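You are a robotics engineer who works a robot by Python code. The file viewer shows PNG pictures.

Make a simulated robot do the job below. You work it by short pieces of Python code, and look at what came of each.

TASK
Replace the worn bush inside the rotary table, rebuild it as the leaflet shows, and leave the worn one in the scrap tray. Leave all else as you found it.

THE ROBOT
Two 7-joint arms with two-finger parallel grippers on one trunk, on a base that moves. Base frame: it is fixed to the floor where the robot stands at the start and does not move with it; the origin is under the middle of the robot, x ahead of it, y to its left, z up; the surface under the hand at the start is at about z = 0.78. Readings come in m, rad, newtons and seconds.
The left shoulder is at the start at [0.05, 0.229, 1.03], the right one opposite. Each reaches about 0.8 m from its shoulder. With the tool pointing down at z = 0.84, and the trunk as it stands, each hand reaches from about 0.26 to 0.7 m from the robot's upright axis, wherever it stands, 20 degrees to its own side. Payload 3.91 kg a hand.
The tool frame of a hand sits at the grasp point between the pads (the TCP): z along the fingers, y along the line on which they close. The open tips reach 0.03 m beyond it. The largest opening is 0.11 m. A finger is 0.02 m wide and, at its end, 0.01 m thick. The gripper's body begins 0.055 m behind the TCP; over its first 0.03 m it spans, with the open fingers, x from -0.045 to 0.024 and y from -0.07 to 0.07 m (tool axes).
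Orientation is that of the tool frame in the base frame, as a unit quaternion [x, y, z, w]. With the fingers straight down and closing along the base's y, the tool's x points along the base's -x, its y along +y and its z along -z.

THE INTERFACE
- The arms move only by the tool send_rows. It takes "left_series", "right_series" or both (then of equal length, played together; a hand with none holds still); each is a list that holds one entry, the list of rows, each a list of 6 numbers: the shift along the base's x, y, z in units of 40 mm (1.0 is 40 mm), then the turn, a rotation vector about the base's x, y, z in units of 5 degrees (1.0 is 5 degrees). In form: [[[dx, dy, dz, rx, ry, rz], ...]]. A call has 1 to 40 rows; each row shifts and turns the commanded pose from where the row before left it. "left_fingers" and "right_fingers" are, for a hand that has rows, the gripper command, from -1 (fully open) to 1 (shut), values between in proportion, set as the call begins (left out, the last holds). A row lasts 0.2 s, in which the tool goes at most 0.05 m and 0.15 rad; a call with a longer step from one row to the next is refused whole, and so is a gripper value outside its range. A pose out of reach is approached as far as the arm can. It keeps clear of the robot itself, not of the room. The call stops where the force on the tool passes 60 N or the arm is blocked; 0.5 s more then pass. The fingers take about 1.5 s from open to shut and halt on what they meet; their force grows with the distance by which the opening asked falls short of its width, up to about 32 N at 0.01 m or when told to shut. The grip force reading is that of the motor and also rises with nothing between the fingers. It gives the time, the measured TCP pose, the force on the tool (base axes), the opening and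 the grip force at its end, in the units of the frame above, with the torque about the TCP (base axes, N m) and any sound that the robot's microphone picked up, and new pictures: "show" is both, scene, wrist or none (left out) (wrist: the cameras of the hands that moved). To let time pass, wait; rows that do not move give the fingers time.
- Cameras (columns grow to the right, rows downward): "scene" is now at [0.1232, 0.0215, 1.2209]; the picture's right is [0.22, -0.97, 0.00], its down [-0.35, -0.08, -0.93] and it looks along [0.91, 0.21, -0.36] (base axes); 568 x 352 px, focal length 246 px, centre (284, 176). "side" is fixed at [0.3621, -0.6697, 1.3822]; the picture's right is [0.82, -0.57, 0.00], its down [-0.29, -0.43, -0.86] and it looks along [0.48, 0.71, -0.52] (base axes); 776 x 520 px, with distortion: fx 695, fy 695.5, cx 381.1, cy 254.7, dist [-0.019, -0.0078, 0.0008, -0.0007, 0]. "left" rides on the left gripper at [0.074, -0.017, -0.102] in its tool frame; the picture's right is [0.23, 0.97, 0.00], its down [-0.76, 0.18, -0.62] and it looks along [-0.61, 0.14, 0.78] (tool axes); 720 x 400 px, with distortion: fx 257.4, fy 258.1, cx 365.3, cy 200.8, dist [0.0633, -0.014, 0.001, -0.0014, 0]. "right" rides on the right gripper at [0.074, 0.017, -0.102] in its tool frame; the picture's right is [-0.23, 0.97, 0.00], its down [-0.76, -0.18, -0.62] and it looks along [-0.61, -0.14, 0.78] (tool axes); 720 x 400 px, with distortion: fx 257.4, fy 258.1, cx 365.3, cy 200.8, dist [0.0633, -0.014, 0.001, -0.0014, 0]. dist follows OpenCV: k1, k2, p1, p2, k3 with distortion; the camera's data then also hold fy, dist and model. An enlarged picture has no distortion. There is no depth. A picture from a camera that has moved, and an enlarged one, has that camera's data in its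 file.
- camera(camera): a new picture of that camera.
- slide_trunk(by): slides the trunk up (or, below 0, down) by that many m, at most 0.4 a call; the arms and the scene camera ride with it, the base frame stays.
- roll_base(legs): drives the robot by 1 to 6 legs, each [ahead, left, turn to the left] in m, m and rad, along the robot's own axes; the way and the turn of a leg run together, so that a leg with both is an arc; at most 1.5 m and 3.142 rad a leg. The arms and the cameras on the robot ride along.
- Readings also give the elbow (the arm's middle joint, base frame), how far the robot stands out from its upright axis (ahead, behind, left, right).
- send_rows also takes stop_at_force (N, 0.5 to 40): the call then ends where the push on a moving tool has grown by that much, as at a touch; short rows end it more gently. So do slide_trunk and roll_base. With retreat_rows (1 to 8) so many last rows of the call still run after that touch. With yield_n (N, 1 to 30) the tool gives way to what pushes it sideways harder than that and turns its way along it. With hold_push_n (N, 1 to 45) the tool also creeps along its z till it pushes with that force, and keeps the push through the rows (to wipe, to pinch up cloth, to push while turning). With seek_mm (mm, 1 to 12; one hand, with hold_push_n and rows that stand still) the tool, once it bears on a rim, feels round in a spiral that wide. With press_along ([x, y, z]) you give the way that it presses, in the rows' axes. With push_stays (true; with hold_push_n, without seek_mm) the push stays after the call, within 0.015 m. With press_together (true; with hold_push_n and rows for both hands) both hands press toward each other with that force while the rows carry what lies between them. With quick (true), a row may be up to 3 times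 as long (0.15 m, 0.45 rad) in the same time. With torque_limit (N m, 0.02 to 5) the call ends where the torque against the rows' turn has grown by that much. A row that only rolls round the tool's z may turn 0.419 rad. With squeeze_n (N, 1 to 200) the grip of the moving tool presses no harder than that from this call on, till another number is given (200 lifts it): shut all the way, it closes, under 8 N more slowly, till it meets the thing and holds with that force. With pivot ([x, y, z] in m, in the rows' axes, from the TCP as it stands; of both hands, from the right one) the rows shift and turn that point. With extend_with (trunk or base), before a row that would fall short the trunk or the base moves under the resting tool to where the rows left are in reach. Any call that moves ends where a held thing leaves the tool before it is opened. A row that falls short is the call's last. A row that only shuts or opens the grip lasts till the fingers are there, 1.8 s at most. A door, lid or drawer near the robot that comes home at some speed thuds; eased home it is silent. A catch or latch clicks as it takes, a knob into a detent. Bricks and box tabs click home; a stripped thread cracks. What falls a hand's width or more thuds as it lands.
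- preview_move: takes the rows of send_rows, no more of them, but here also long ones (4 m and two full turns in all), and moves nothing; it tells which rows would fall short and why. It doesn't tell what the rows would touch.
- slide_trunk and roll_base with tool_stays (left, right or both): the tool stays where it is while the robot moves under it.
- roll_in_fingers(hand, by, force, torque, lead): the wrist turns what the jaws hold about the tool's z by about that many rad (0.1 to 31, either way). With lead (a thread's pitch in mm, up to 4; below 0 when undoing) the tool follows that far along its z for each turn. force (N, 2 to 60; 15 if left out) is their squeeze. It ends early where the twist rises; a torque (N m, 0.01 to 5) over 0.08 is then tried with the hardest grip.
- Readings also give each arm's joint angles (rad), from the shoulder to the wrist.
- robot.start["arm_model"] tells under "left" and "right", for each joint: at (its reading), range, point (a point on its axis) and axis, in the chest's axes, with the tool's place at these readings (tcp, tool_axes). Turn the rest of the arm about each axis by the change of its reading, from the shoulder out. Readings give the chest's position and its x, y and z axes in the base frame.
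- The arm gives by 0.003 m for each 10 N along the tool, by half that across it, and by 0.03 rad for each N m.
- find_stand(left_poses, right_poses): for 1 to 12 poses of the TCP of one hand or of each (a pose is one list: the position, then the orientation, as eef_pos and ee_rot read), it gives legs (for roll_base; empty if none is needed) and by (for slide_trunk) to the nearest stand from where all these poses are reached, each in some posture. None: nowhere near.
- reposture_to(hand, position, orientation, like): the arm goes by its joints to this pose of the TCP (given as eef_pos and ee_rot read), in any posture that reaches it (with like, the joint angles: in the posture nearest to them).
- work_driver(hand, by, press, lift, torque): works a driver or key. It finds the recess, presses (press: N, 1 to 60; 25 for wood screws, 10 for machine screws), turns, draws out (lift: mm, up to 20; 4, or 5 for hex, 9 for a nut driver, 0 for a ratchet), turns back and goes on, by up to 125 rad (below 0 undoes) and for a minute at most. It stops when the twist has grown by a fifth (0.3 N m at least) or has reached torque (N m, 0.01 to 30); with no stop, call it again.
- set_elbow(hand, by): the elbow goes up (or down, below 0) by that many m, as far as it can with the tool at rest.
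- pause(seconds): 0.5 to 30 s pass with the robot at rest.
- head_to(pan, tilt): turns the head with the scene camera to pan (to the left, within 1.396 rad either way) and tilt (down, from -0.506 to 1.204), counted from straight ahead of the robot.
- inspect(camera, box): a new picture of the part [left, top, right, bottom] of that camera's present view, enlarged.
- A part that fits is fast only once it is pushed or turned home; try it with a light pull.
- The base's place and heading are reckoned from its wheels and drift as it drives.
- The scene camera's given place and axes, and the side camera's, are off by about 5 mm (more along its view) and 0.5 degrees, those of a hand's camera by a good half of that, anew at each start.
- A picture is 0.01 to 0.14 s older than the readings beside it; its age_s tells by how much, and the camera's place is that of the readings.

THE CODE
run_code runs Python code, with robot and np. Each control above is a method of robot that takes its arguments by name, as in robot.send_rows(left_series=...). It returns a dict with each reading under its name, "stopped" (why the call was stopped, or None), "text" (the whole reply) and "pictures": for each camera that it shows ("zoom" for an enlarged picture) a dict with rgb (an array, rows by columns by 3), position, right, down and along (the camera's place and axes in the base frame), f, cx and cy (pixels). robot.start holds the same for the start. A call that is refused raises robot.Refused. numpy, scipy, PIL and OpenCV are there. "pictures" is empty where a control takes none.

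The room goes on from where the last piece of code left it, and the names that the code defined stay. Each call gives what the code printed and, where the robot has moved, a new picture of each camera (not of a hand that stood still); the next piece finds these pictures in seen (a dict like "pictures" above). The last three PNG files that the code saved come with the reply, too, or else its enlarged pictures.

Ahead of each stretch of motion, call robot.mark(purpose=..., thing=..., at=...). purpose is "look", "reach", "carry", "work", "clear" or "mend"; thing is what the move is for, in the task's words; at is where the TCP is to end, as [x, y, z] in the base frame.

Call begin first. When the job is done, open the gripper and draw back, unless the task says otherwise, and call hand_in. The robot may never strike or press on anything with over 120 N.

Request:
begin()

```text
The code runs in /workdir/runs/start0.
time: 0.0
left_eef_pos: [0.4614, 0.3322, 0.9515]
left_ee_rot: [0.0, 1.0, -0.001, 0.0]
left_contact_force: [0.3, 0.0, -0.3]
left_torque: [-0.05, -0.04, 0.0]
left_width: 0.1098
left_gripper_force: 0.1
left_joint angles: [-0.653, 2.286, 0.628, 1.669, 2.11, -1.381, 0.485]
left_elbow: [0.195, 0.4535, 1.189]
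right_eef_pos: [0.4127, -0.0628, 1.0027]
right_ee_rot: [0.0, 1.0, 0.0, -0.001]
right_contact_force: [-0.3, 0.5, -0.2]
right_torque: [-0.02, 0.0, -0.02]
right_width: 0.11
right_gripper_force: 0.1
right_joint angles: [1.89, 0.438, -1.445, 1.714, -1.241, 1.78, -1.812]
right_elbow: [0.3225, -0.3389, 1.1243]
trunk travel left (down, up): [-0.25, 0.253]
robot x, y, heading: [0.0018, 0.0003, 0.002]
stands out: [0.508, 0.295, 0.529, 0.402]
chest position: [0.0002, -0.0, 1.0297]
chest axes: [[1.0, 0.0, 0.0], [0.0, 1.0, 0.0], [0.0, 0.0, 1.0]]
head pan, tilt: [0.225, 0.368]
at 0 s; pictures: scene, right, left, side
```

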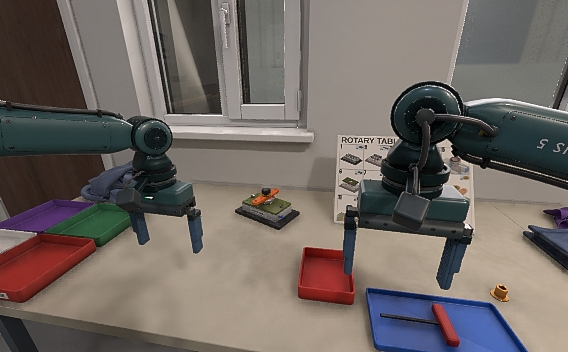

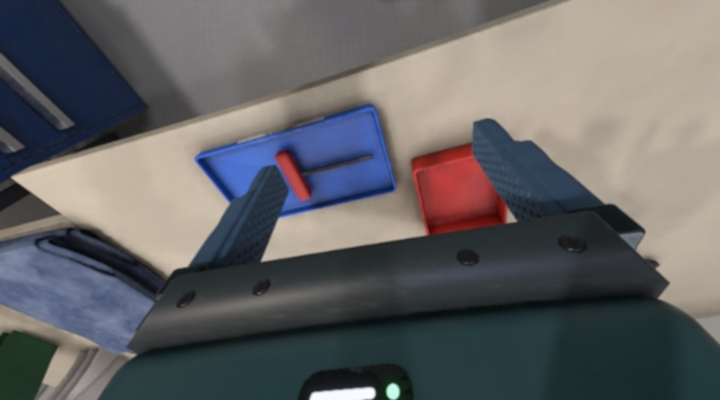

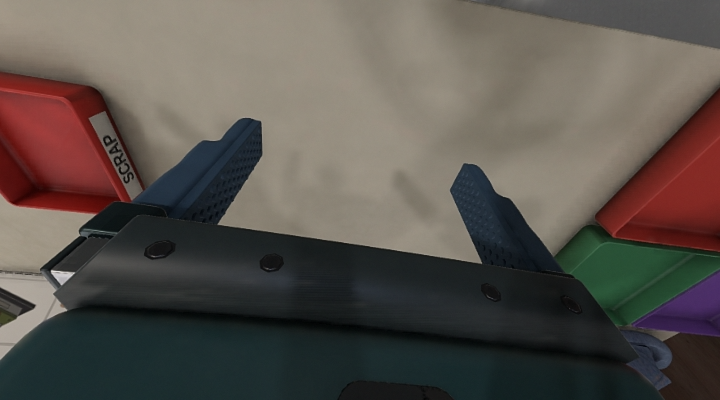

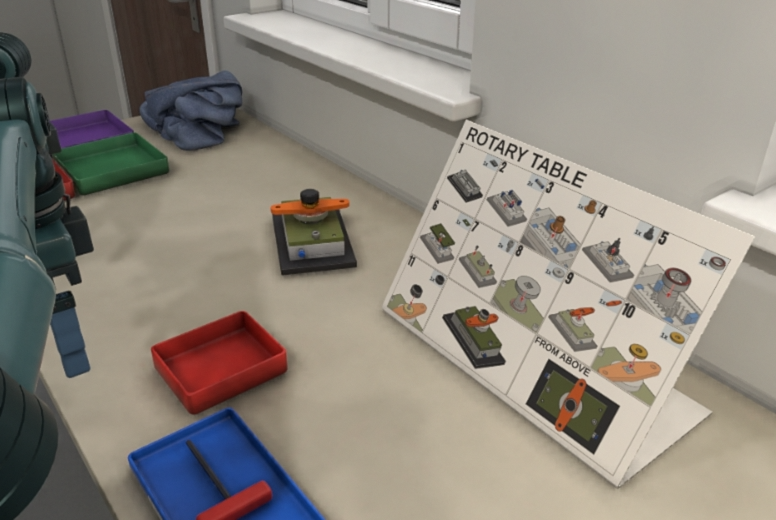

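```python
from PIL import Image
def save(r,name,key='zoom'):
    Image.fromarray(r['pictures'][key]['rgb']).save(name)
r=robot.inspect(camera='side',box=[380,110,760,490]); save(r,'a.png'); print(r['text'])
r=robot.inspect(camera='side',box=[255,170,375,290]); save(r,'b.png')
r=robot.inspect(camera='scene',box=[225,170,315,240]); save(r,'c.png')
print(robot.start.keys()); print(robot.start['arm_model'])
```

```text
1.36 times; it has an f, cx and cy of its own
dict_keys(['stopped', 'text', 'time', 'left_eef_pos', 'left_ee_rot', 'left_contact_force', 'left_torque', 'left_width', 'left_gripper_force', 'left_joint angles', 'left_elbow', 'right_eef_pos', 'right_ee_rot', 'right_contact_force', 'right_torque', 'right_width', 'right_gripper_force', 'right_joint angles', 'right_elbow', 'trunk travel left (down, up)', 'robot x, y, heading', 'stands out', 'chest position', 'chest axes', 'head pan, tilt', 'pictures', 'arm_model'])
{'left': {'at': [-0.65258, 2.28586, 0.62797, 1.66906, 2.11063, -1.38003, 0.48468], 'range': [[-1.15192, 2.96706], [-0.40143, 2.56563], [-2.56563, 2.56563], [0.03491, 2.51327], [-2.86234, 2.86234], [-2.00713, 2.00713], [-3.00197, 3.00197]], 'point': [[0.05, 0.1646, 0.0], [0.05, 0.229, 0.0], [0.087, 0.2992, 0.0484], [0.1917, 0.4554, 0.1587], [0.2848, 0.4257, 0.1506], [0.462, 0.3324, 0.112], [0.462, 0.3324, 0.057]], 'axis': [[0.0, -1.0, 0.0], [0.7945, 0.0, -0.6073], [-0.3982, -0.7551, -0.5209], [0.0957, 0.5306, -0.8422], [-0.8688, 0.4574, 0.1895], [-0.4659, -0.8848, -0.0001], [-0.0001, -0.0001, 1.0]], 'slides': [False, False, False, False, False, False, False], 'tcp': [0.4621, 0.3324, -0.078], 'tool_axes': [[-1.0, 0.0, -0.0001], [0.0, 1.0, 0.0001], [0.0001, 0.0001, -1.0]]}, 'right': {'at': [1.88984, 0.4379, -1.44461, 1.71479, -1.24041, 1.78041, -1.81095], 'range':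 [[-1.15192, 2.96706], [-0.40143, 2.56563], [-2.56563, 2.56563], [0.03491, 2.51327], [-2.86234, 2.86234], [-2.00713, 2.00713], [-3.00197, 3.00197]], 'point': [[0.05, -0.1646, 0.0], [0.05, -0.229, 0.0], [0.13, -0.2684, 0.0264], [0.3238, -0.3425, 0.0931], [0.3642, -0.2571, 0.1194], [0.4117, -0.0633, 0.1619], [0.4117, -0.0633, 0.1069]], 'axis': [[0.0, -1.0, 0.0], [0.3137, 0.0, -0.9495], [0.8599, -0.424, 0.2841], [-0.3619, -0.114, 0.9252], [0.2328, 0.95, 0.2081], [-0.9713, 0.238, 0.0], [0.0, 0.0001, -1.0]], 'slides': [False, False, False, False, False, False, False], 'tcp': [0.4117, -0.0633, -0.0281], 'tool_axes': [[-1.0, 0.0001, 0.0], [0.0001, 1.0, 0.0001], [0.0, 0.0001, -1.0]]}}
at 0 s; pictures: a.png, b.png, c.png
```

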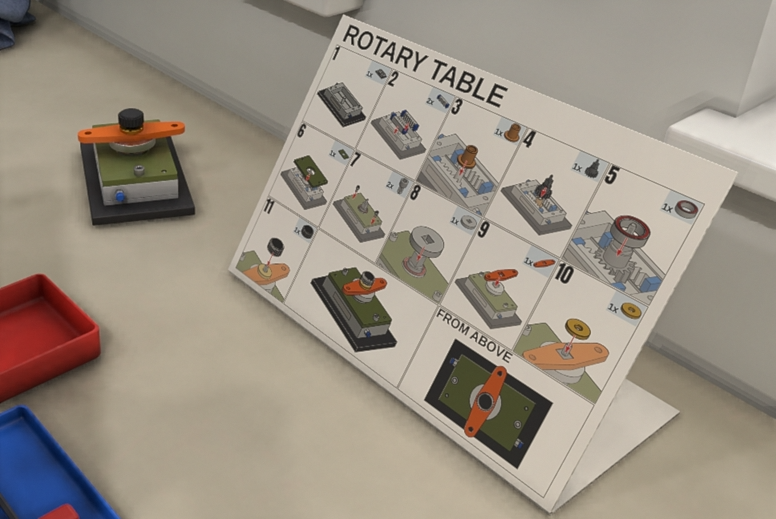

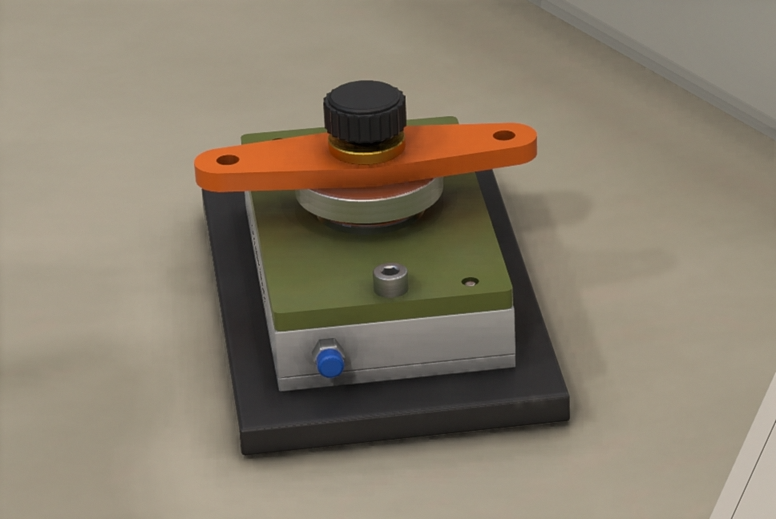

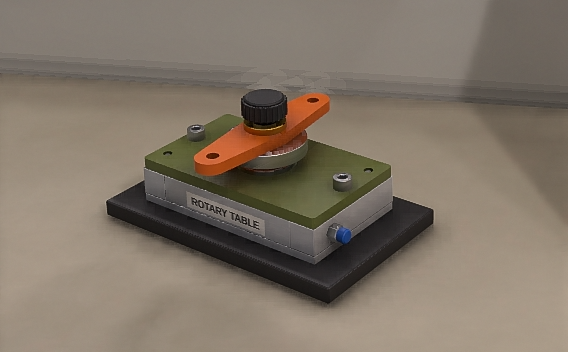

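```python
r=robot.inspect(camera='side',box=[435,135,565,245]); save(r,'a.png'); print(r['text'])
r=robot.inspect(camera='side',box=[515,175,645,295]); save(r,'b.png')
r=robot.inspect(camera='side',box=[615,220,745,345]); save(r,'c.png')
```

```text
4.71 times; it has an f, cx and cy of its own
at 0 s; pictures: a.png, b.png, c.png
```

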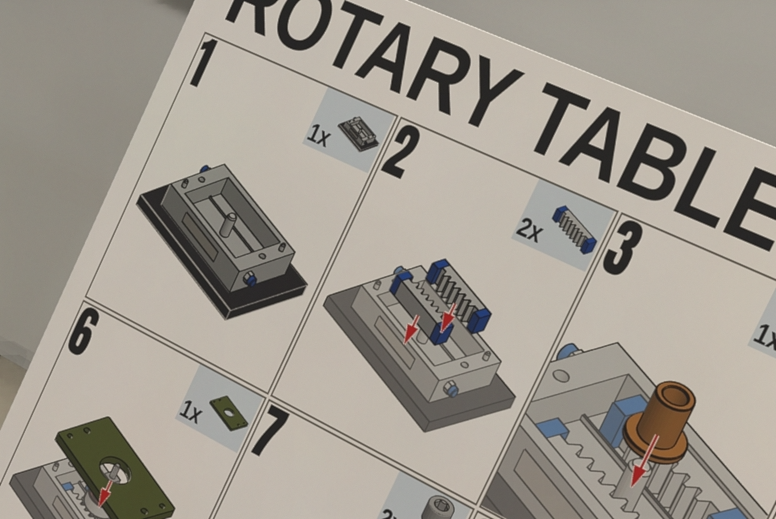

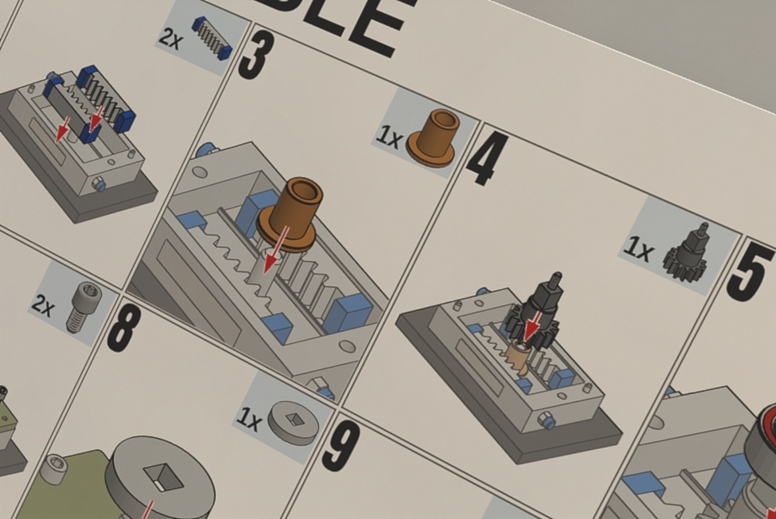

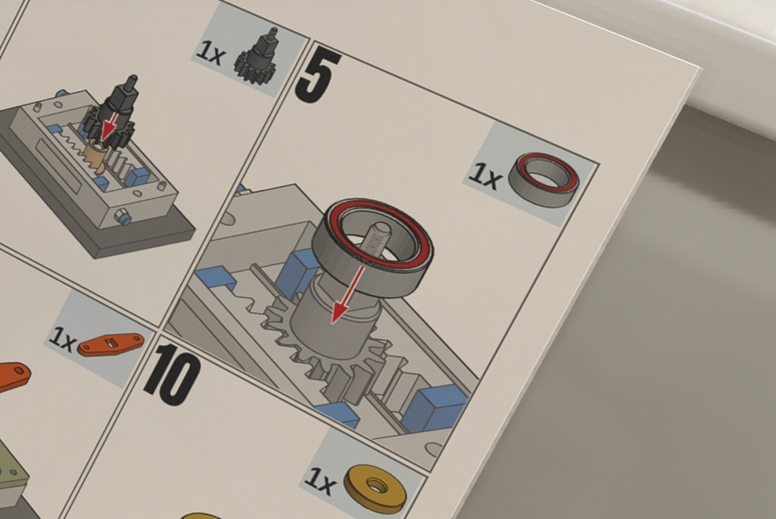

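```python
r=robot.inspect(camera='side',box=[400,195,530,305]); save(r,'a.png'); print(r['text'])
r=robot.inspect(camera='side',box=[480,240,610,360]); save(r,'b.png')
r=robot.inspect(camera='side',box=[580,290,710,410]); save(r,'c.png')
```

```text
4.72 times; it has an f, cx and cy of its own
at 0 s; pictures: a.png, b.png, c.png
```

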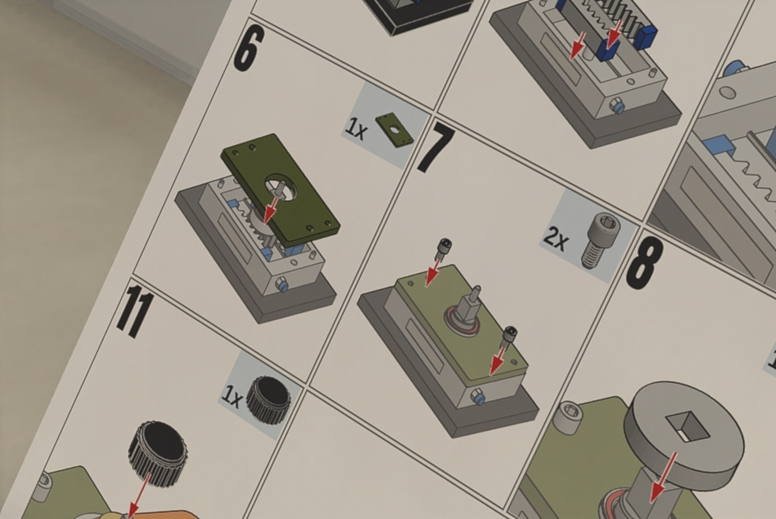

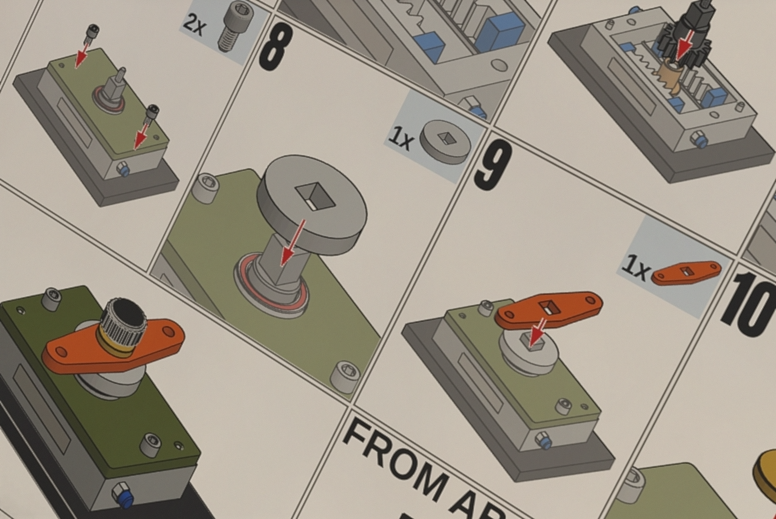

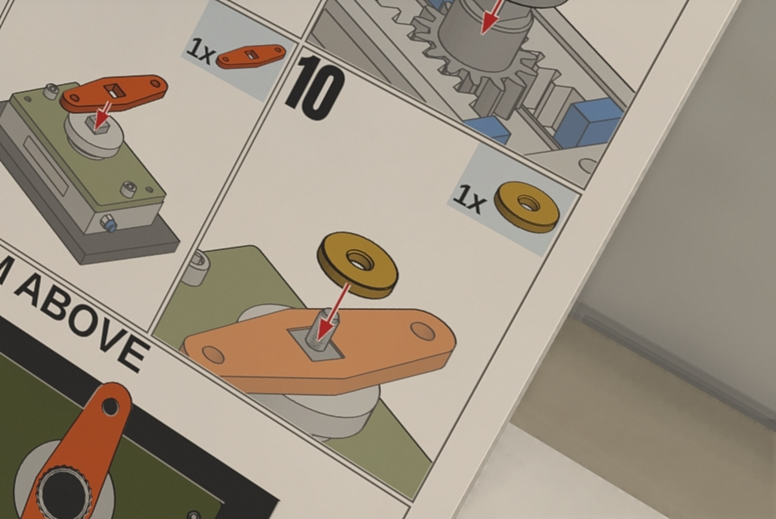

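```python
r=robot.inspect(camera='side',box=[375,245,505,345]); save(r,'a.png'); print(r['text'])
r=robot.inspect(camera='side',box=[415,280,545,390]); save(r,'b.png')
r=robot.inspect(camera='side',box=[505,330,655,470]); save(r,'c.png')
```

```text
5.19 times; it has an f, cx and cy of its own
at 0 s; pictures: a.png, b.png, c.png
```

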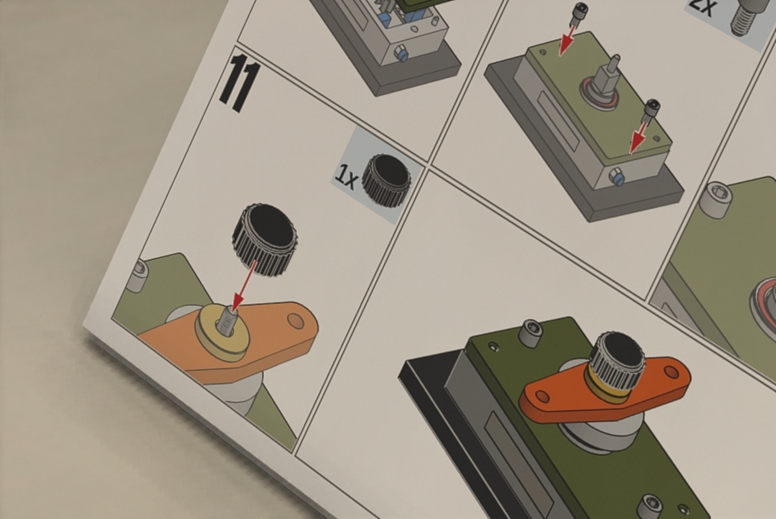

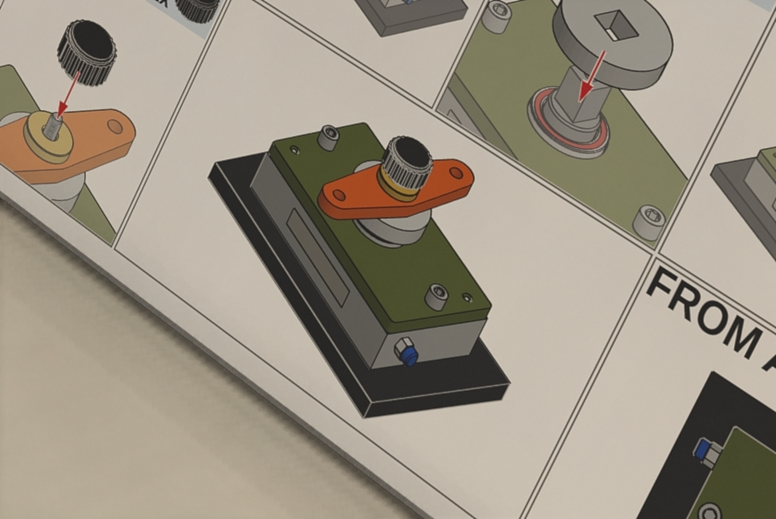

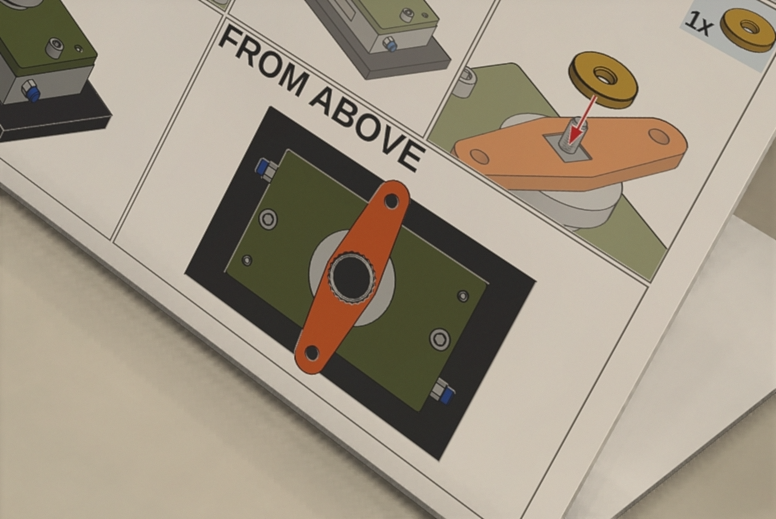

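```python
r=robot.inspect(camera='scene',box=[355,275,535,352]); save(r,'a.png'); print(r['text'])
print({k:v for k,v in r['pictures']['zoom'].items() if k!='rgb'})
r=robot.inspect(camera='scene',box=[470,270,530,310]); save(r,'b.png')
r=robot.inspect(camera='side',box=[110,300,350,520]); save(r,'c.png')
for c,p in robot.start['pictures'].items(): print(c,{k:v for k,v in p.items() if k!='rgb'})
```

```text
3.16 times; it has an f, cx and cy of its own
{'position': array([0.1232, 0.0215, 1.2209]), 'right': array([ 0.2231, -0.9748,  0.    ]), 'down': array([-0.3514, -0.0804, -0.9328]), 'along': array([ 0.9093,  0.2081, -0.3605]), 'f': 777.9, 'cx': -224.0, 'cy': -203.4, 'age_s': 0.024}
scene {'position': array([0.1232, 0.0215, 1.2209]), 'right': array([ 0.2231, -0.9748,  0.    ]), 'down': array([-0.3514, -0.0804, -0.9328]), 'along': array([ 0.9093,  0.2081, -0.3605]), 'f': 246.5, 'cx': 284.0, 'cy': 176.0, 'age_s': 0.024}
right {'position': array([ 0.3372, -0.048 ,  1.1058]), 'right': array([2.277e-01, 9.737e-01, 9.000e-04]), 'down': array([ 0.7606, -0.1784,  0.6243]), 'along': array([ 0.6081, -0.1415, -0.7812]), 'f': 257.4, 'cx': 365.3, 'cy': 200.8, 'fy': 258.1, 'dist': array([ 0.0633, -0.014 ,  0.001 , -0.0014,  0.    ]), 'model': 'radial', 'age_s': 0.024}
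left {'position': array([0.3875, 0.3145, 1.0553]), 'right': array([-0.228 ,  0.9736,  0.0012]), 'down': array([0.762 , 0.1777, 0.6227]), 'along': array([ 0.606 ,  0.143 , -0.7825]), 'f': 257.4, 'cx': 365.3, 'cy': 200.8, 'fy': 258.1, 'dist': array([ 0.0633, -0.014 ,  0.001 , -0.0014,  0.    ]), 'model': 'radial', 'age_s': 0.047}
side {'position': array([ 0.3621, -0.6697,  1.3822]), 'right': array([ 0.8245, -0.5658,  0.    ]), 'down': array([-0.293 , -0.427 , -0.8555]), 'along': array([ 0.484 ,  0.7054, -0.5178]), 'f': 695.0, 'cx': 381.1, 'cy': 254.7, 'fy': 695.5, 'dist': array([-0.019 , -0.0078,  0.0008, -0.0007,  0.    ]), 'model': 'radial', 'age_s': 0.099}
at 0 s; pictures: a.png, b.png, c.png
```

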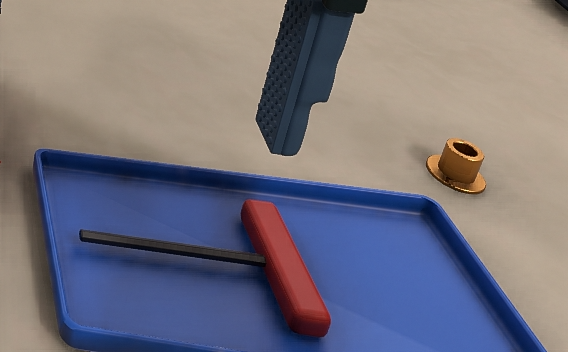

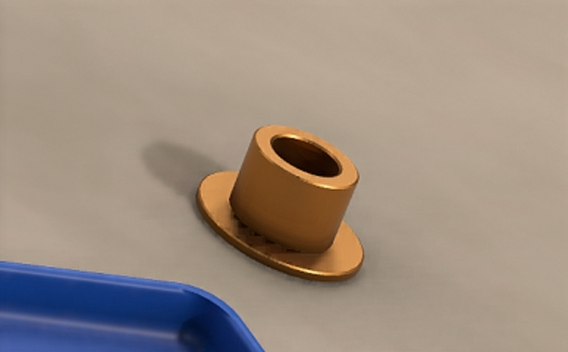

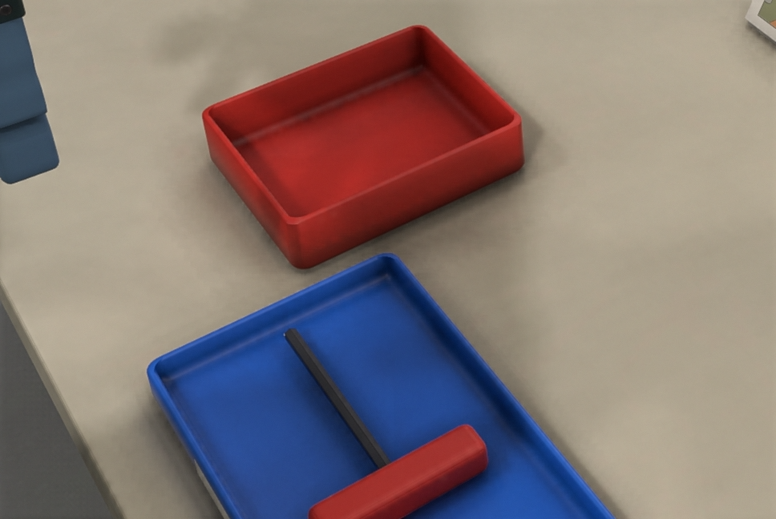

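```python
import cv2, pickle
from scipy.spatial.transform import Rotation as R
from scipy.optimize import least_squares
np.set_printoptions(precision=4,suppress=True,linewidth=160)
def ray(p,u,v):
    if 'dist' in p:
        K=np.array([[p['f'],0,p['cx']],[0,p.get('fy',p['f']),p['cy']],[0,0,1]])
        x,y=cv2.undistortPoints(np.array([[[u,v]]],float),K,np.array(p['dist']))[0,0]
    else:
        x=(u-p['cx'])/p['f']; y=(v-p['cy'])/p['f']
    d=np.array(p['right'])*x+np.array(p['down'])*y+np.array(p['along'])
    return np.array(p['position']),d/np.linalg.norm(d)
def onz(p,u,v,z):
    o,d=ray(p,u,v); return o+d*(z-o[2])/d[2]
def proj(p,X):
    X=np.atleast_2d(X)-p['position']
    x=X@p['right']/(X@p['along']); y=X@p['down']/(X@p['along'])
    if 'dist' in p:
        k1,k2,p1,p2,k3=p['dist']; r2=x*x+y*y; g=1+k1*r2+k2*r2*r2+k3*r2**3
        x,y=x*g+2*p1*x*y+p2*(r2+2*x*x), y*g+p1*(r2+2*y*y)+2*p2*x*y
    return np.stack([x*p['f']+p['cx'],y*p.get('fy',p['f'])+p['cy']],1)
def tri(*obs):
    A=np.zeros((3,3));b=np.zeros(3);rs=[]
    for p,u,v in obs:
        o,d=ray(p,u,v);M=np.eye(3)-np.outer(d,d);A+=M;b+=M@o;rs.append((o,M))
    X=np.linalg.solve(A,b)
    return X,[round(float(np.linalg.norm(M@(X-o)))*1000,1) for o,M in rs]
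def zoom(cam,box,name=None,scale=1):
    r=robot.inspect(camera=cam,box=[int(round(b)) for b in box]); p=r['pictures']['zoom']
    if name:
        im=Image.fromarray(p['rgb'])
        if scale!=1: im=im.resize((int(im.width*scale),int(im.height*scale)),Image.LANCZOS)
        im.save(name)
    return p
S1=zoom('side',[255,175,375,280],'a.png')
C1=zoom('scene',[228,180,306,234],'b.png',1.5)
T=zoom('scene',[0,200,160,320],'c.png')
```

```text
at 0 s; pictures: a.png, b.png, c.png
```

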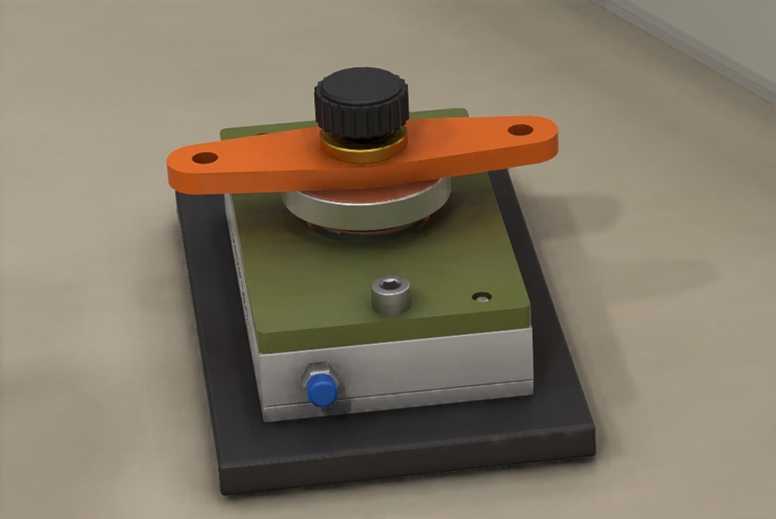

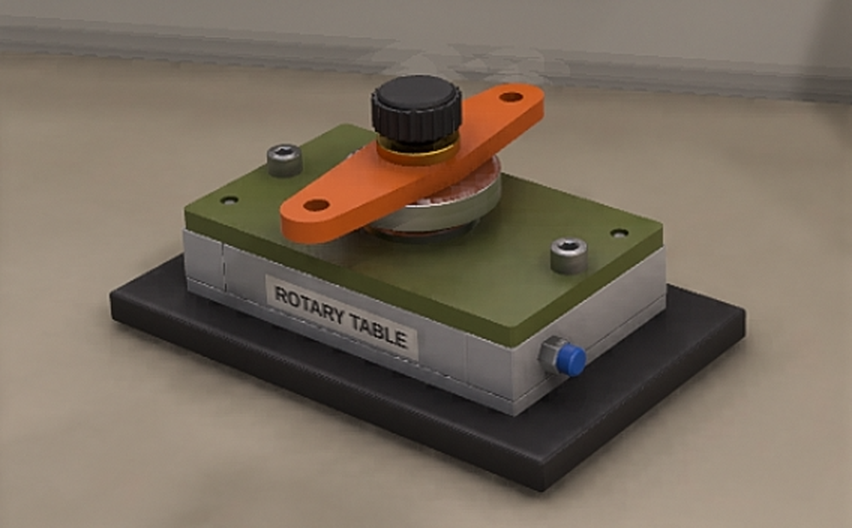

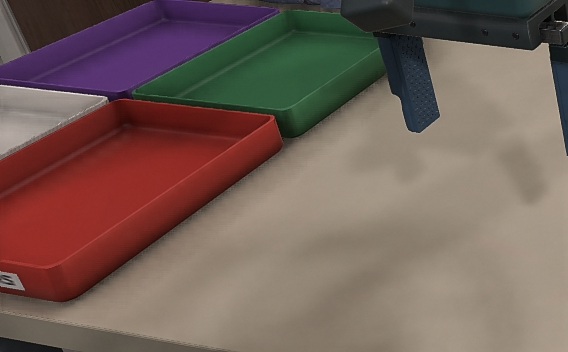

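```python
f={'knobtop':((362,86),(416,92)),
'holeNear':((205,158),(316,205)),'holeFar':((520,130),(511,97)),
'screwR':((391,284),(568,246)),'dowelR':((482,297),(619,233)),
'plateNearTop':((220,468),(544,461)),'plateNearBot':((221,495),(543,492)),
'plateFarTop':((596,427),(746,308)),'plateFarBot':((595,457),(745,336)),
'coverNearTop':((257,333),(511,328)),'coverFarTop':((531,305),(663,223)),
'housNearBot':((264,421),(514,416)),'housFarBot':((533,393),(666,306)),
'coverNearLeftTop':((219,128),(184,207)),'coverFarLeftTop':((467,108),(346,123))}
P={}
for k,(a,b) in f.items():
    X,e=tri((S1,*a),(C1,b[0]/1.5,b[1]/1.5)); P[k]=X; print(k,X,e)
```

```text
knobtop [0.8505 0.2501 0.8774] [1.2, 1.2]
holeNear [0.8007 0.2702 0.8563] [1.1, 1.1]
holeFar [0.8987 0.2291 0.8562] [1.3, 1.3]
screwR [0.8251 0.1902 0.8377] [1.3, 1.3]
dowelR [0.8521 0.1784 0.83  ] [1.5, 1.5]
plateNearTop [0.7555 0.1813 0.7976] [2.0, 2.0]
plateNearBot [0.7551 0.1818 0.7868] [1.6, 1.6]
plateFarTop [0.8681 0.1356 0.7966] [1.8, 1.8]
plateFarBot [0.8675 0.1356 0.7855] [2.0, 2.0]
coverNearTop [0.7801 0.1983 0.8303] [1.3, 1.3]
coverFarTop [0.8625 0.1649 0.8301] [1.6, 1.6]
housNearBot [0.7798 0.1976 0.7977] [1.4, 1.4]
housFarBot [0.8612 0.1632 0.798 ] [1.7, 1.7]
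coverNearLeftTop [0.8362 0.3328 0.8311] [0.8, 0.8]
coverFarLeftTop [0.9191 0.3001 0.8294] [1.1, 1.1]
at 0 s; pictures: none, as the robot has not moved
```

```python
sc=robot.start['pictures']['scene']; sd=robot.start['pictures']['side']; rt=robot.start['pictures']['right']; lf=robot.start['pictures']['left']
zt=0.783
for n,(p,u,v) in {'edge1':(sc,0,303),'edge2':(sc,240,350),'edgeS1':(sd,40,372),'edgeS2':(sd,118,518),'edgeR1':(rt,15,175),'edgeR2':(rt,565,0),'edgeL':(lf,715,47),'edgeL2':(lf,470,0),
 'bush':(sc,499.5,296),'wall1':(sc,200,184),'wall2':(sc,330,192),'leafL':(sc,335,223),'leafR':(sc,476,227),'leafSL':(sd,383,310),'leafSR':(sd,620,486),
 'scrapA':(sc,298,298),'scrapB':(sc,354,305),'scrapS1':(sd,193,413),'scrapS2':(sd,287,370),'bigred':(sc,18,303),'bigred2':(sc,97,251),'green':(sc,98,246),'green2':(sd,168,172),'green3':(sd,82,194),'cloth':(sd,200,148)}.items():
    print(n,onz(p,u,v,zt))
for n,(p,u,v) in {'blue1':(sc,366,289),'blue2':(sc,491,303),'blue3':(sc,375,348),'blueR1':(rt,197,157),'blueR2':(rt,376,105),'blueR3':(rt,396,189)}.items(): print(n,onz(p,u,v,0.80))
print(robot.find_stand(left_poses=[[0.85,0.25,0.82,0,1,0,0],[0.85,0.25,0.95,0,1,0,0]])['text'])
print(robot.find_stand(right_poses=[[0.85,0.25,0.82,0,1,0,0],[0.85,0.25,0.95,0,1,0,0]])['text'])
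print(robot.find_stand(left_poses=[[0.85,0.25,0.82,0,1,0,0],[0.85,0.25,0.95,0,1,0,0]],right_poses=[[0.85,0.25,0.82,0,1,0,0],[0.85,0.25,0.95,0,1,0,0]])['text'])
```

```text
edge1 [0.3685 0.693  0.783 ]
edge2 [0.3903 0.1613 0.783 ]
edgeS1 [0.3874 0.1551 0.783 ]
edgeS2 [ 0.4041 -0.1309  0.783 ]
edgeR1 [ 0.4317 -0.5703  0.783 ]
edgeR2 [0.3922 0.1369 0.783 ]
edgeL [0.3603 0.6246 0.783 ]
edgeL2 [0.3752 0.4    0.783 ]
bush [ 0.6249 -0.3458  0.783 ]
wall1 [1.0442 0.624  0.783 ]
wall2 [1.0885 0.0433 0.783 ]
leafL [0.8459 0.0143 0.783 ]
leafR [ 0.9226 -0.4277  0.783 ]
leafSL [0.8356 0.0155 0.783 ]
leafSR [ 0.8625 -0.3958  0.783 ]
scrapA [0.5216 0.0817 0.783 ]
scrapB [ 0.5302 -0.0357  0.783 ]
scrapS1 [ 0.525  -0.0296  0.783 ]
scrapS2 [ 0.6562 -0.0237  0.783 ]
bigred [0.377  0.6559 0.783 ]
bigred2 [0.5535 0.6489 0.783 ]
green [0.5721 0.6663 0.783 ]
green2 [0.745  0.6706 0.783 ]
green3 [0.5702 0.6663 0.783 ]
cloth [0.849  0.7554 0.783 ]
blue1 [ 0.5624 -0.0602  0.8   ]
blue2 [ 0.5814 -0.3047  0.8   ]
blue3 [ 0.4339 -0.065   0.8   ]
blueR1 [ 0.4536 -0.3008  0.8   ]
blueR2 [ 0.4392 -0.0587  0.8   ]
blueR3 [ 0.564  -0.0545  0.8   ]
legs: [[0.15, 0.15, 0.0], [0.0, 0.0, -1.047]]
by: 0.0
legs: [[0.15, 0.225, 0.0], [0.0, 0.0, 1.047]]
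by: 0.0
legs: None
by: None
at 0 s; pictures: scene, side
```

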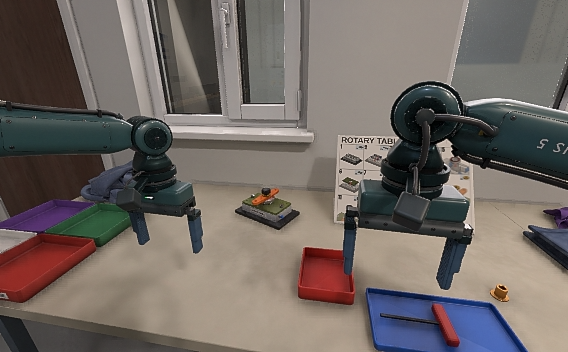

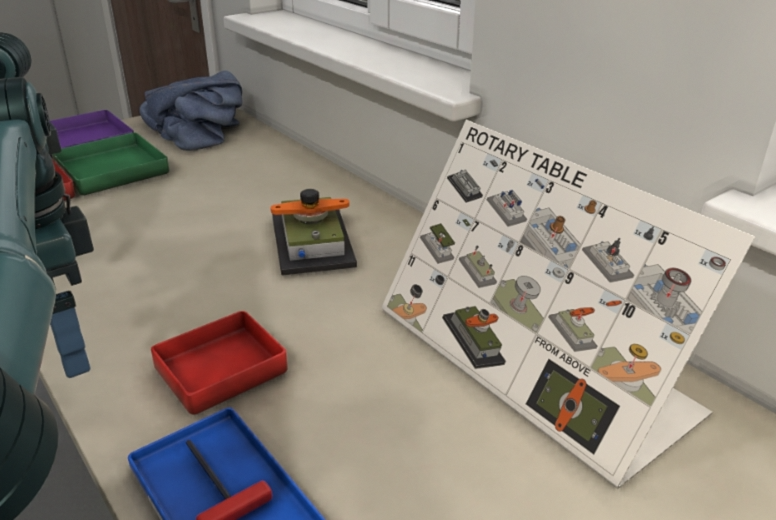

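```python
q=[0,1,0,0]
for x in [0.7,0.75,0.8,0.85,0.9,0.95,1.0]:
    a=robot.find_stand(left_poses=[[x,0.35,0.88,*q]],right_poses=[[x,0.15,0.88,*q]])['text'].replace('\n',' ')
    b=robot.find_stand(left_poses=[[x,0.25,0.88,*q]])['text'].replace('\n',' ')
    print(x,a,'|',b)
print(robot.find_stand(left_poses=[[0.85,0.25,0.85,*q],[0.88,0.31,0.97,*q],[0.6,0.03,0.85,*q]],right_poses=[[0.5,-0.15,0.82,*q],[0.625,-0.346,0.82,*q]])['text'])
print(robot.preview_move(left_series=[[[9.7,-2,-2,0,0,0]]])['text'])
```

```text
0.7 legs: [[0.225, 0.15, 0.0]] by: 0.0 | legs: [[0.225, 0.0, 0.0]] by: 0.0
0.75 legs: [[0.225, 0.225, 0.0]] by: 0.0 | legs: [[0.225, 0.0, 0.0]] by: 0.0
0.8 legs: [[0.225, 0.225, 0.0]] by: 0.0 | legs: [[0.225, 0.0, 0.0], [0.0, 0.0, -0.262]] by: 0.0
0.85 legs: None by: None | legs: [[0.15, 0.075, 0.0], [0.0, 0.0, -1.047]] by: 0.0
0.9 legs: None by: None | legs: [[0.15, 0.15, 0.0], [0.0, 0.0, -1.047]] by: 0.0
0.95 legs: None by: None | legs: [[0.15, 0.15, 0.0], [0.0, 0.0, -1.047]] by: 0.0
1.0 legs: None by: None | legs: None by: None
legs: [[0.225, 0.075, 0.0], [0.0, 0.0, -0.262]]
by: 0.0
left hand would fall short: row 1 (row 1: joint 1, 2 at its end (1 is at the shoulder); short by 0.27 m and 0.0 rad; no clear posture reaches the last pose from here; it does with the base 0.3 m ahead and 0.0 to the left; with extend_with the robot looks for a place from which the rows are in reach)
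at 0 s; pictures: scene, side
```

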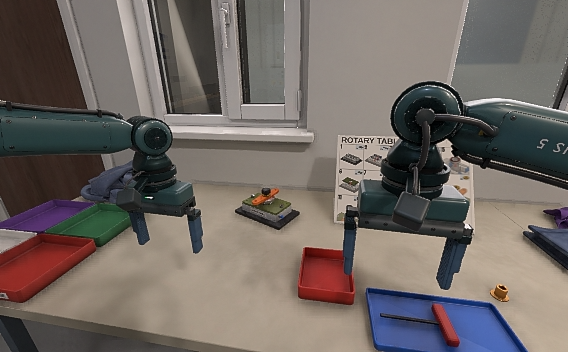

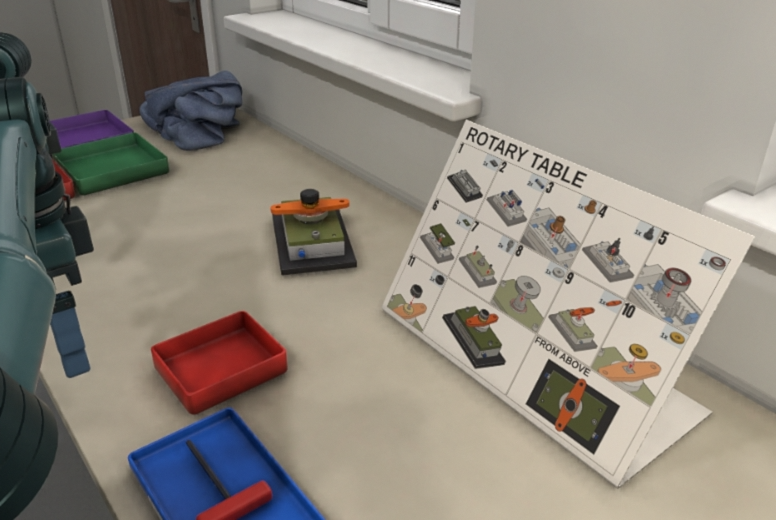

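```python
robot.mark(purpose='look',thing='bench edge and room for the base',at=[0.4614,0.3322,0.9515])
r=robot.head_to(pan=0.0,tilt=1.1)
H=r['pictures']['scene']; print(r['text'])
Image.fromarray(H['rgb']).resize((1136,704),Image.LANCZOS).save('a.png')
```

```text
time: 1.5
left_eef_pos: [0.4614, 0.3322, 0.9515]
left_ee_rot: [0.0, 1.0, -0.001, 0.0]
left_contact_force: [-0.1, -0.1, 0.2]
left_torque: [-0.03, -0.04, 0.02]
left_width: 0.1098
left_gripper_force: 0.0
left_joint angles: [-0.653, 2.286, 0.628, 1.669, 2.11, -1.381, 0.485]
left_elbow: [0.195, 0.4535, 1.189]
right_eef_pos: [0.4127, -0.0628, 1.0027]
right_ee_rot: [0.0, 1.0, 0.0, -0.001]
right_contact_force: [0.1, -0.1, -0.2]
right_torque: [-0.03, 0.0, -0.01]
right_width: 0.11
right_gripper_force: 0.0
right_joint angles: [1.89, 0.438, -1.445, 1.716, -1.241, 1.78, -1.812]
right_elbow: [0.3225, -0.3389, 1.1243]
trunk travel left (down, up): [-0.25, 0.253]
robot x, y, heading: [0.0018, 0.0003, 0.002]
stands out: [0.508, 0.295, 0.529, 0.402]
chest position: [0.0002, -0.0, 1.0297]
chest axes: [[1.0, 0.0, 0.0], [0.0, 1.0, 0.0], [0.0, 0.0, 1.0]]
head pan, tilt: [-0.002, 1.098]
at 1 s; pictures: scene, side, a.png
```

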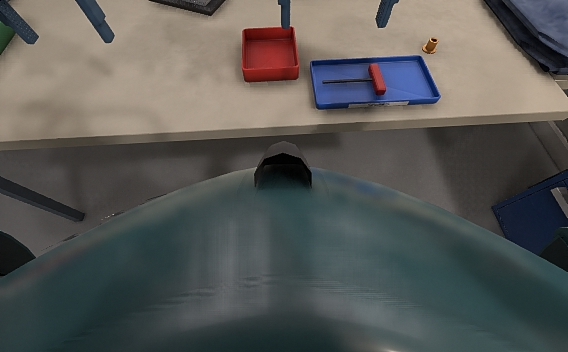

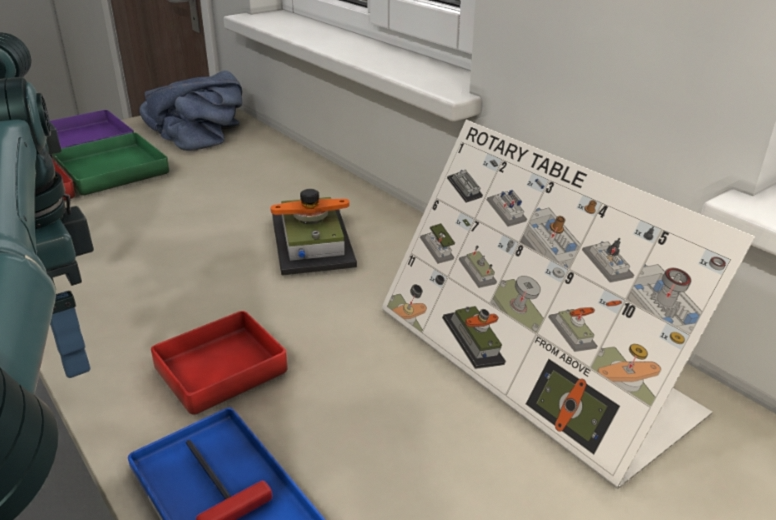

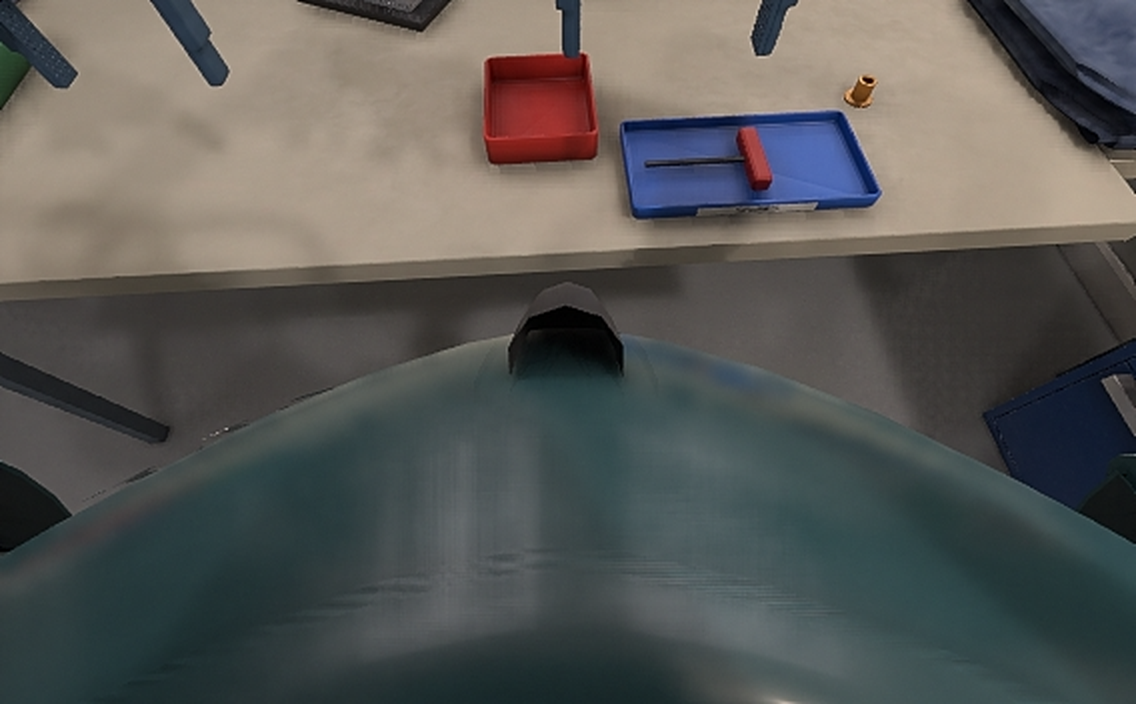

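```python
print('sill',tri((sd,466,101),(sc,314,136)),tri((sd,464,118),(sc,313,142)))
print('leaflet top',tri((sd,467,121),(sc,337,135)))
K1=zoom('scene',[310,50,400,106],'a.png',1.5)
K2=zoom('side',[170,425,290,520],'b.png')
K3=zoom('right',[265,135,385,205],'c.png')
```

```text
sill (array([1.0638, 0.1192, 1.0252]), [2.3, 2.3]) (array([1.0637, 0.1214, 0.9993]), [0.0, 0.0])
leaflet top (array([0.9887, 0.0305, 1.042 ]), [4.0, 4.0])
at 1 s; pictures: a.png, b.png, c.png
```

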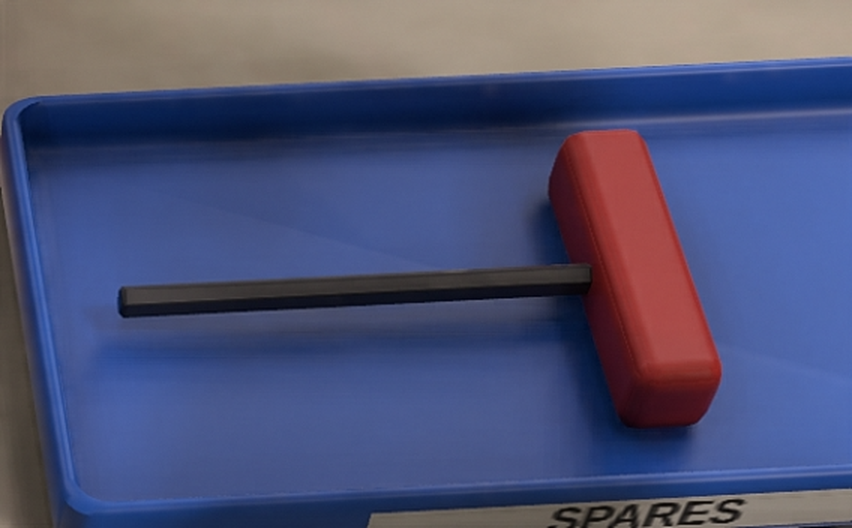

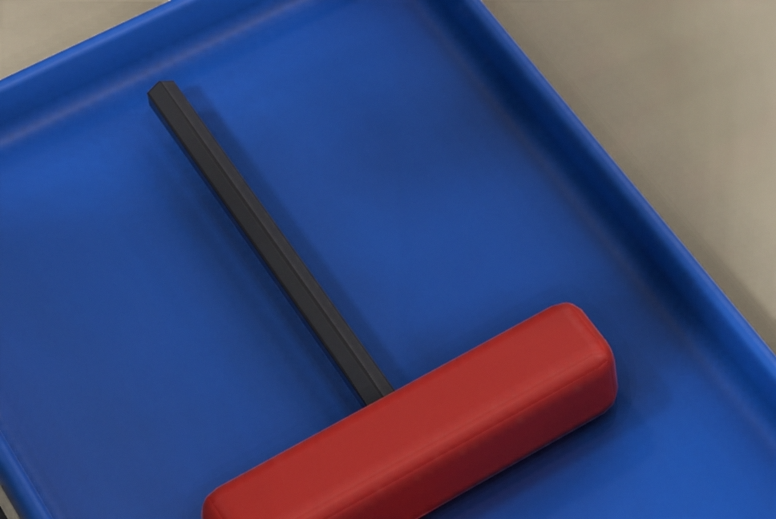

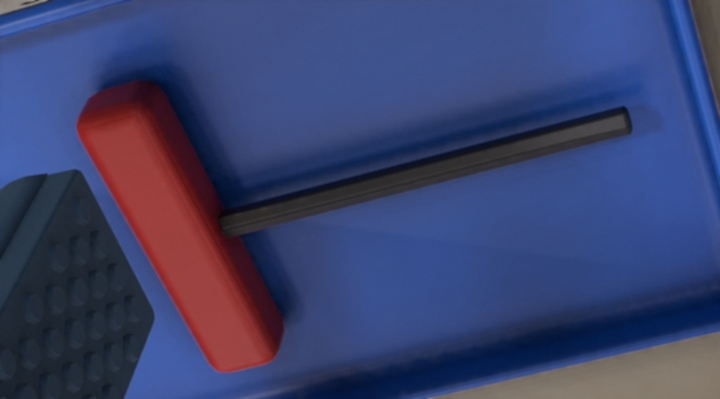

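```python
print('tip',tri((K1,120/1.5,302/1.5),(K2,160,90),(K3,629,120)))
print('root',tri((K1,590/1.5,279/1.5),(K3,224,223)))
for n,(u,v) in {'h_far_l':(568,131),'h_far_r':(638,130),'h_near_l':(636,372),'h_near_r':(720,368)}.items(): print(n,onz(K1,u/1.5,v/1.5,0.802))
print('hs',tri((K1,603/1.5,133/1.5),(K2,588,320),(K3,238,368)))
print('hn',tri((K1,678/1.5,366/1.5),(K3,112,112)))
B1=zoom('scene',[412,30,450,60],'a.png',1.5)
AM=robot.start['arm_model']
def fk(hand,q):
    m=AM[hand]; Rm=np.eye(3); t=np.zeros(3); pts=[]
    for i in range(7):
        a=np.array(m['axis'][i]);a=a/np.linalg.norm(a);p=np.array(m['point'][i])
        Ri=R.from_rotvec(a*(q[i]-m['at'][i])).as_matrix()
        pts.append(Rm@p+t)
        t=Rm@(p-Ri@p)+t; Rm=Rm@Ri
    return Rm@np.array(m['tcp'])+t, Rm@np.array(m['tool_axes']).T, pts
def Rdown(yaw):  # yaw in degrees, 0 = start orientation
    return R.from_euler('z',yaw,degrees=True).as_matrix()@np.diag([-1.,1,-1])
def ik(hand,p,Rm,q0,stand,zc=1.03):
    Rb=R.from_euler('z',stand[2]).as_matrix(); pc=Rb.T@(np.array(p)-[stand[0],stand[1],zc]); Rc=Rb.T@Rm
    rg=np.array(AM[hand]['range']); q0=np.clip(q0,rg[:,0]+1e-3,rg[:,1]-1e-3)
    def res(q):
        a,b,_=fk(hand,q); return np.r_[(a-pc)*10,R.from_matrix(b@Rc.T).as_rotvec(),0.01*(q-q0)]
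    s=least_squares(res,q0,bounds=(rg[:,0],rg[:,1])); return s.x,np.linalg.norm(s.fun[:3])/10,np.linalg.norm(s.fun[3:6])
st=(0.225,0.10,-0.227)
for nm,p,y in [('dev',(0.85,0.25,0.89),-22),('dev90',(0.85,0.25,0.89),68),('dev-90',(0.85,0.25,0.89),-112),('low',(0.85,0.25,0.835),-22),('far',(0.875,0.31,0.98),-22),('scrap',(0.59,0.025,0.85),-22),('park',(0.65,0.45,0.815),-22),('park',(0.7,0.15,0.815),-22)]:
    print(nm,*ik('left',p,Rdown(y),np.array(AM['left']['at']),st))
for nm,p,y in [('key',(0.5,-0.15,0.82),-90),('bush',(0.625,-0.346,0.82),-13),('put',(0.7,0.12,0.82),0)]:
    print(nm,*ik('right',p,Rdown(y),np.array(AM['right']['at']),st))
```

```text
tip (array([ 0.503 , -0.0791,  0.7928]), [2.3, 2.4, 4.3])
root (array([ 0.5179, -0.1882,  0.7834]), [1.6, 1.6])
h_far_l [ 0.5441 -0.1833  0.802 ]
h_far_r [ 0.5444 -0.1992  0.802 ]
h_near_l [ 0.4698 -0.1857  0.802 ]
h_near_r [ 0.471  -0.2037  0.802 ]
hs (array([ 0.5466, -0.1917,  0.8016]), [1.7, 1.9, 3.5])
hn (array([ 0.4746, -0.1952,  0.7988]), [1.3, 1.3])
dev [-1.1151  2.5656  0.869   1.1701  2.1027 -1.3473  0.2404] 8.641137342868944e-06 0.00016418779205833474
dev90 [-1.1157  2.5656  0.87    1.1698  2.1021 -1.3478  1.8112] 1.0086602688061737e-05 0.0002398562272159984
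dev-90 [-1.1325  2.5542  0.9071  1.1695  2.0724 -1.3641 -1.3209] 1.1180798102281482e-05 0.0002967292050242832
low [-1.1519  2.5656  0.7636  1.2353  2.1216 -1.1597  0.251 ] 0.002042097295285262 0.03607484687756954
far [-1.0371  2.5656  0.89    0.8957  2.1379 -1.5821  0.0123] 1.5659763389216814e-05 0.00031318271313324816
scrap [-1.1519  2.5656  1.1373  2.1356  1.7405 -0.8457  1.3081] 0.02658740873229339 0.38238883952070546
park [-0.7408  1.4881  0.6977  2.0384  1.4962 -1.5583  0.2567] 7.819985513969662e-06 0.00015452039658814446
park [-1.1519  2.5656  0.9415  1.8073  1.8485 -1.1277  0.8997] 9.072580659020051e-06 0.0001592658873739177
key [ 1.5729  0.9575 -1.6526  2.3251 -1.6245  1.5118 -0.4287] 7.255093296037588e-06 0.00022345967736840335
bush [ 1.6022  1.0345 -1.6767  1.5917 -1.5563  1.4918 -2.5858] 3.538680643585579e-06 0.00010004502670920013
put [ 1.5928 -0.1812 -1.6755  1.0954 -1.5016  1.4842 -2.096 ] 7.663473898081886e-06 0.00010861788268087931
at 1 s; pictures: a.png
```

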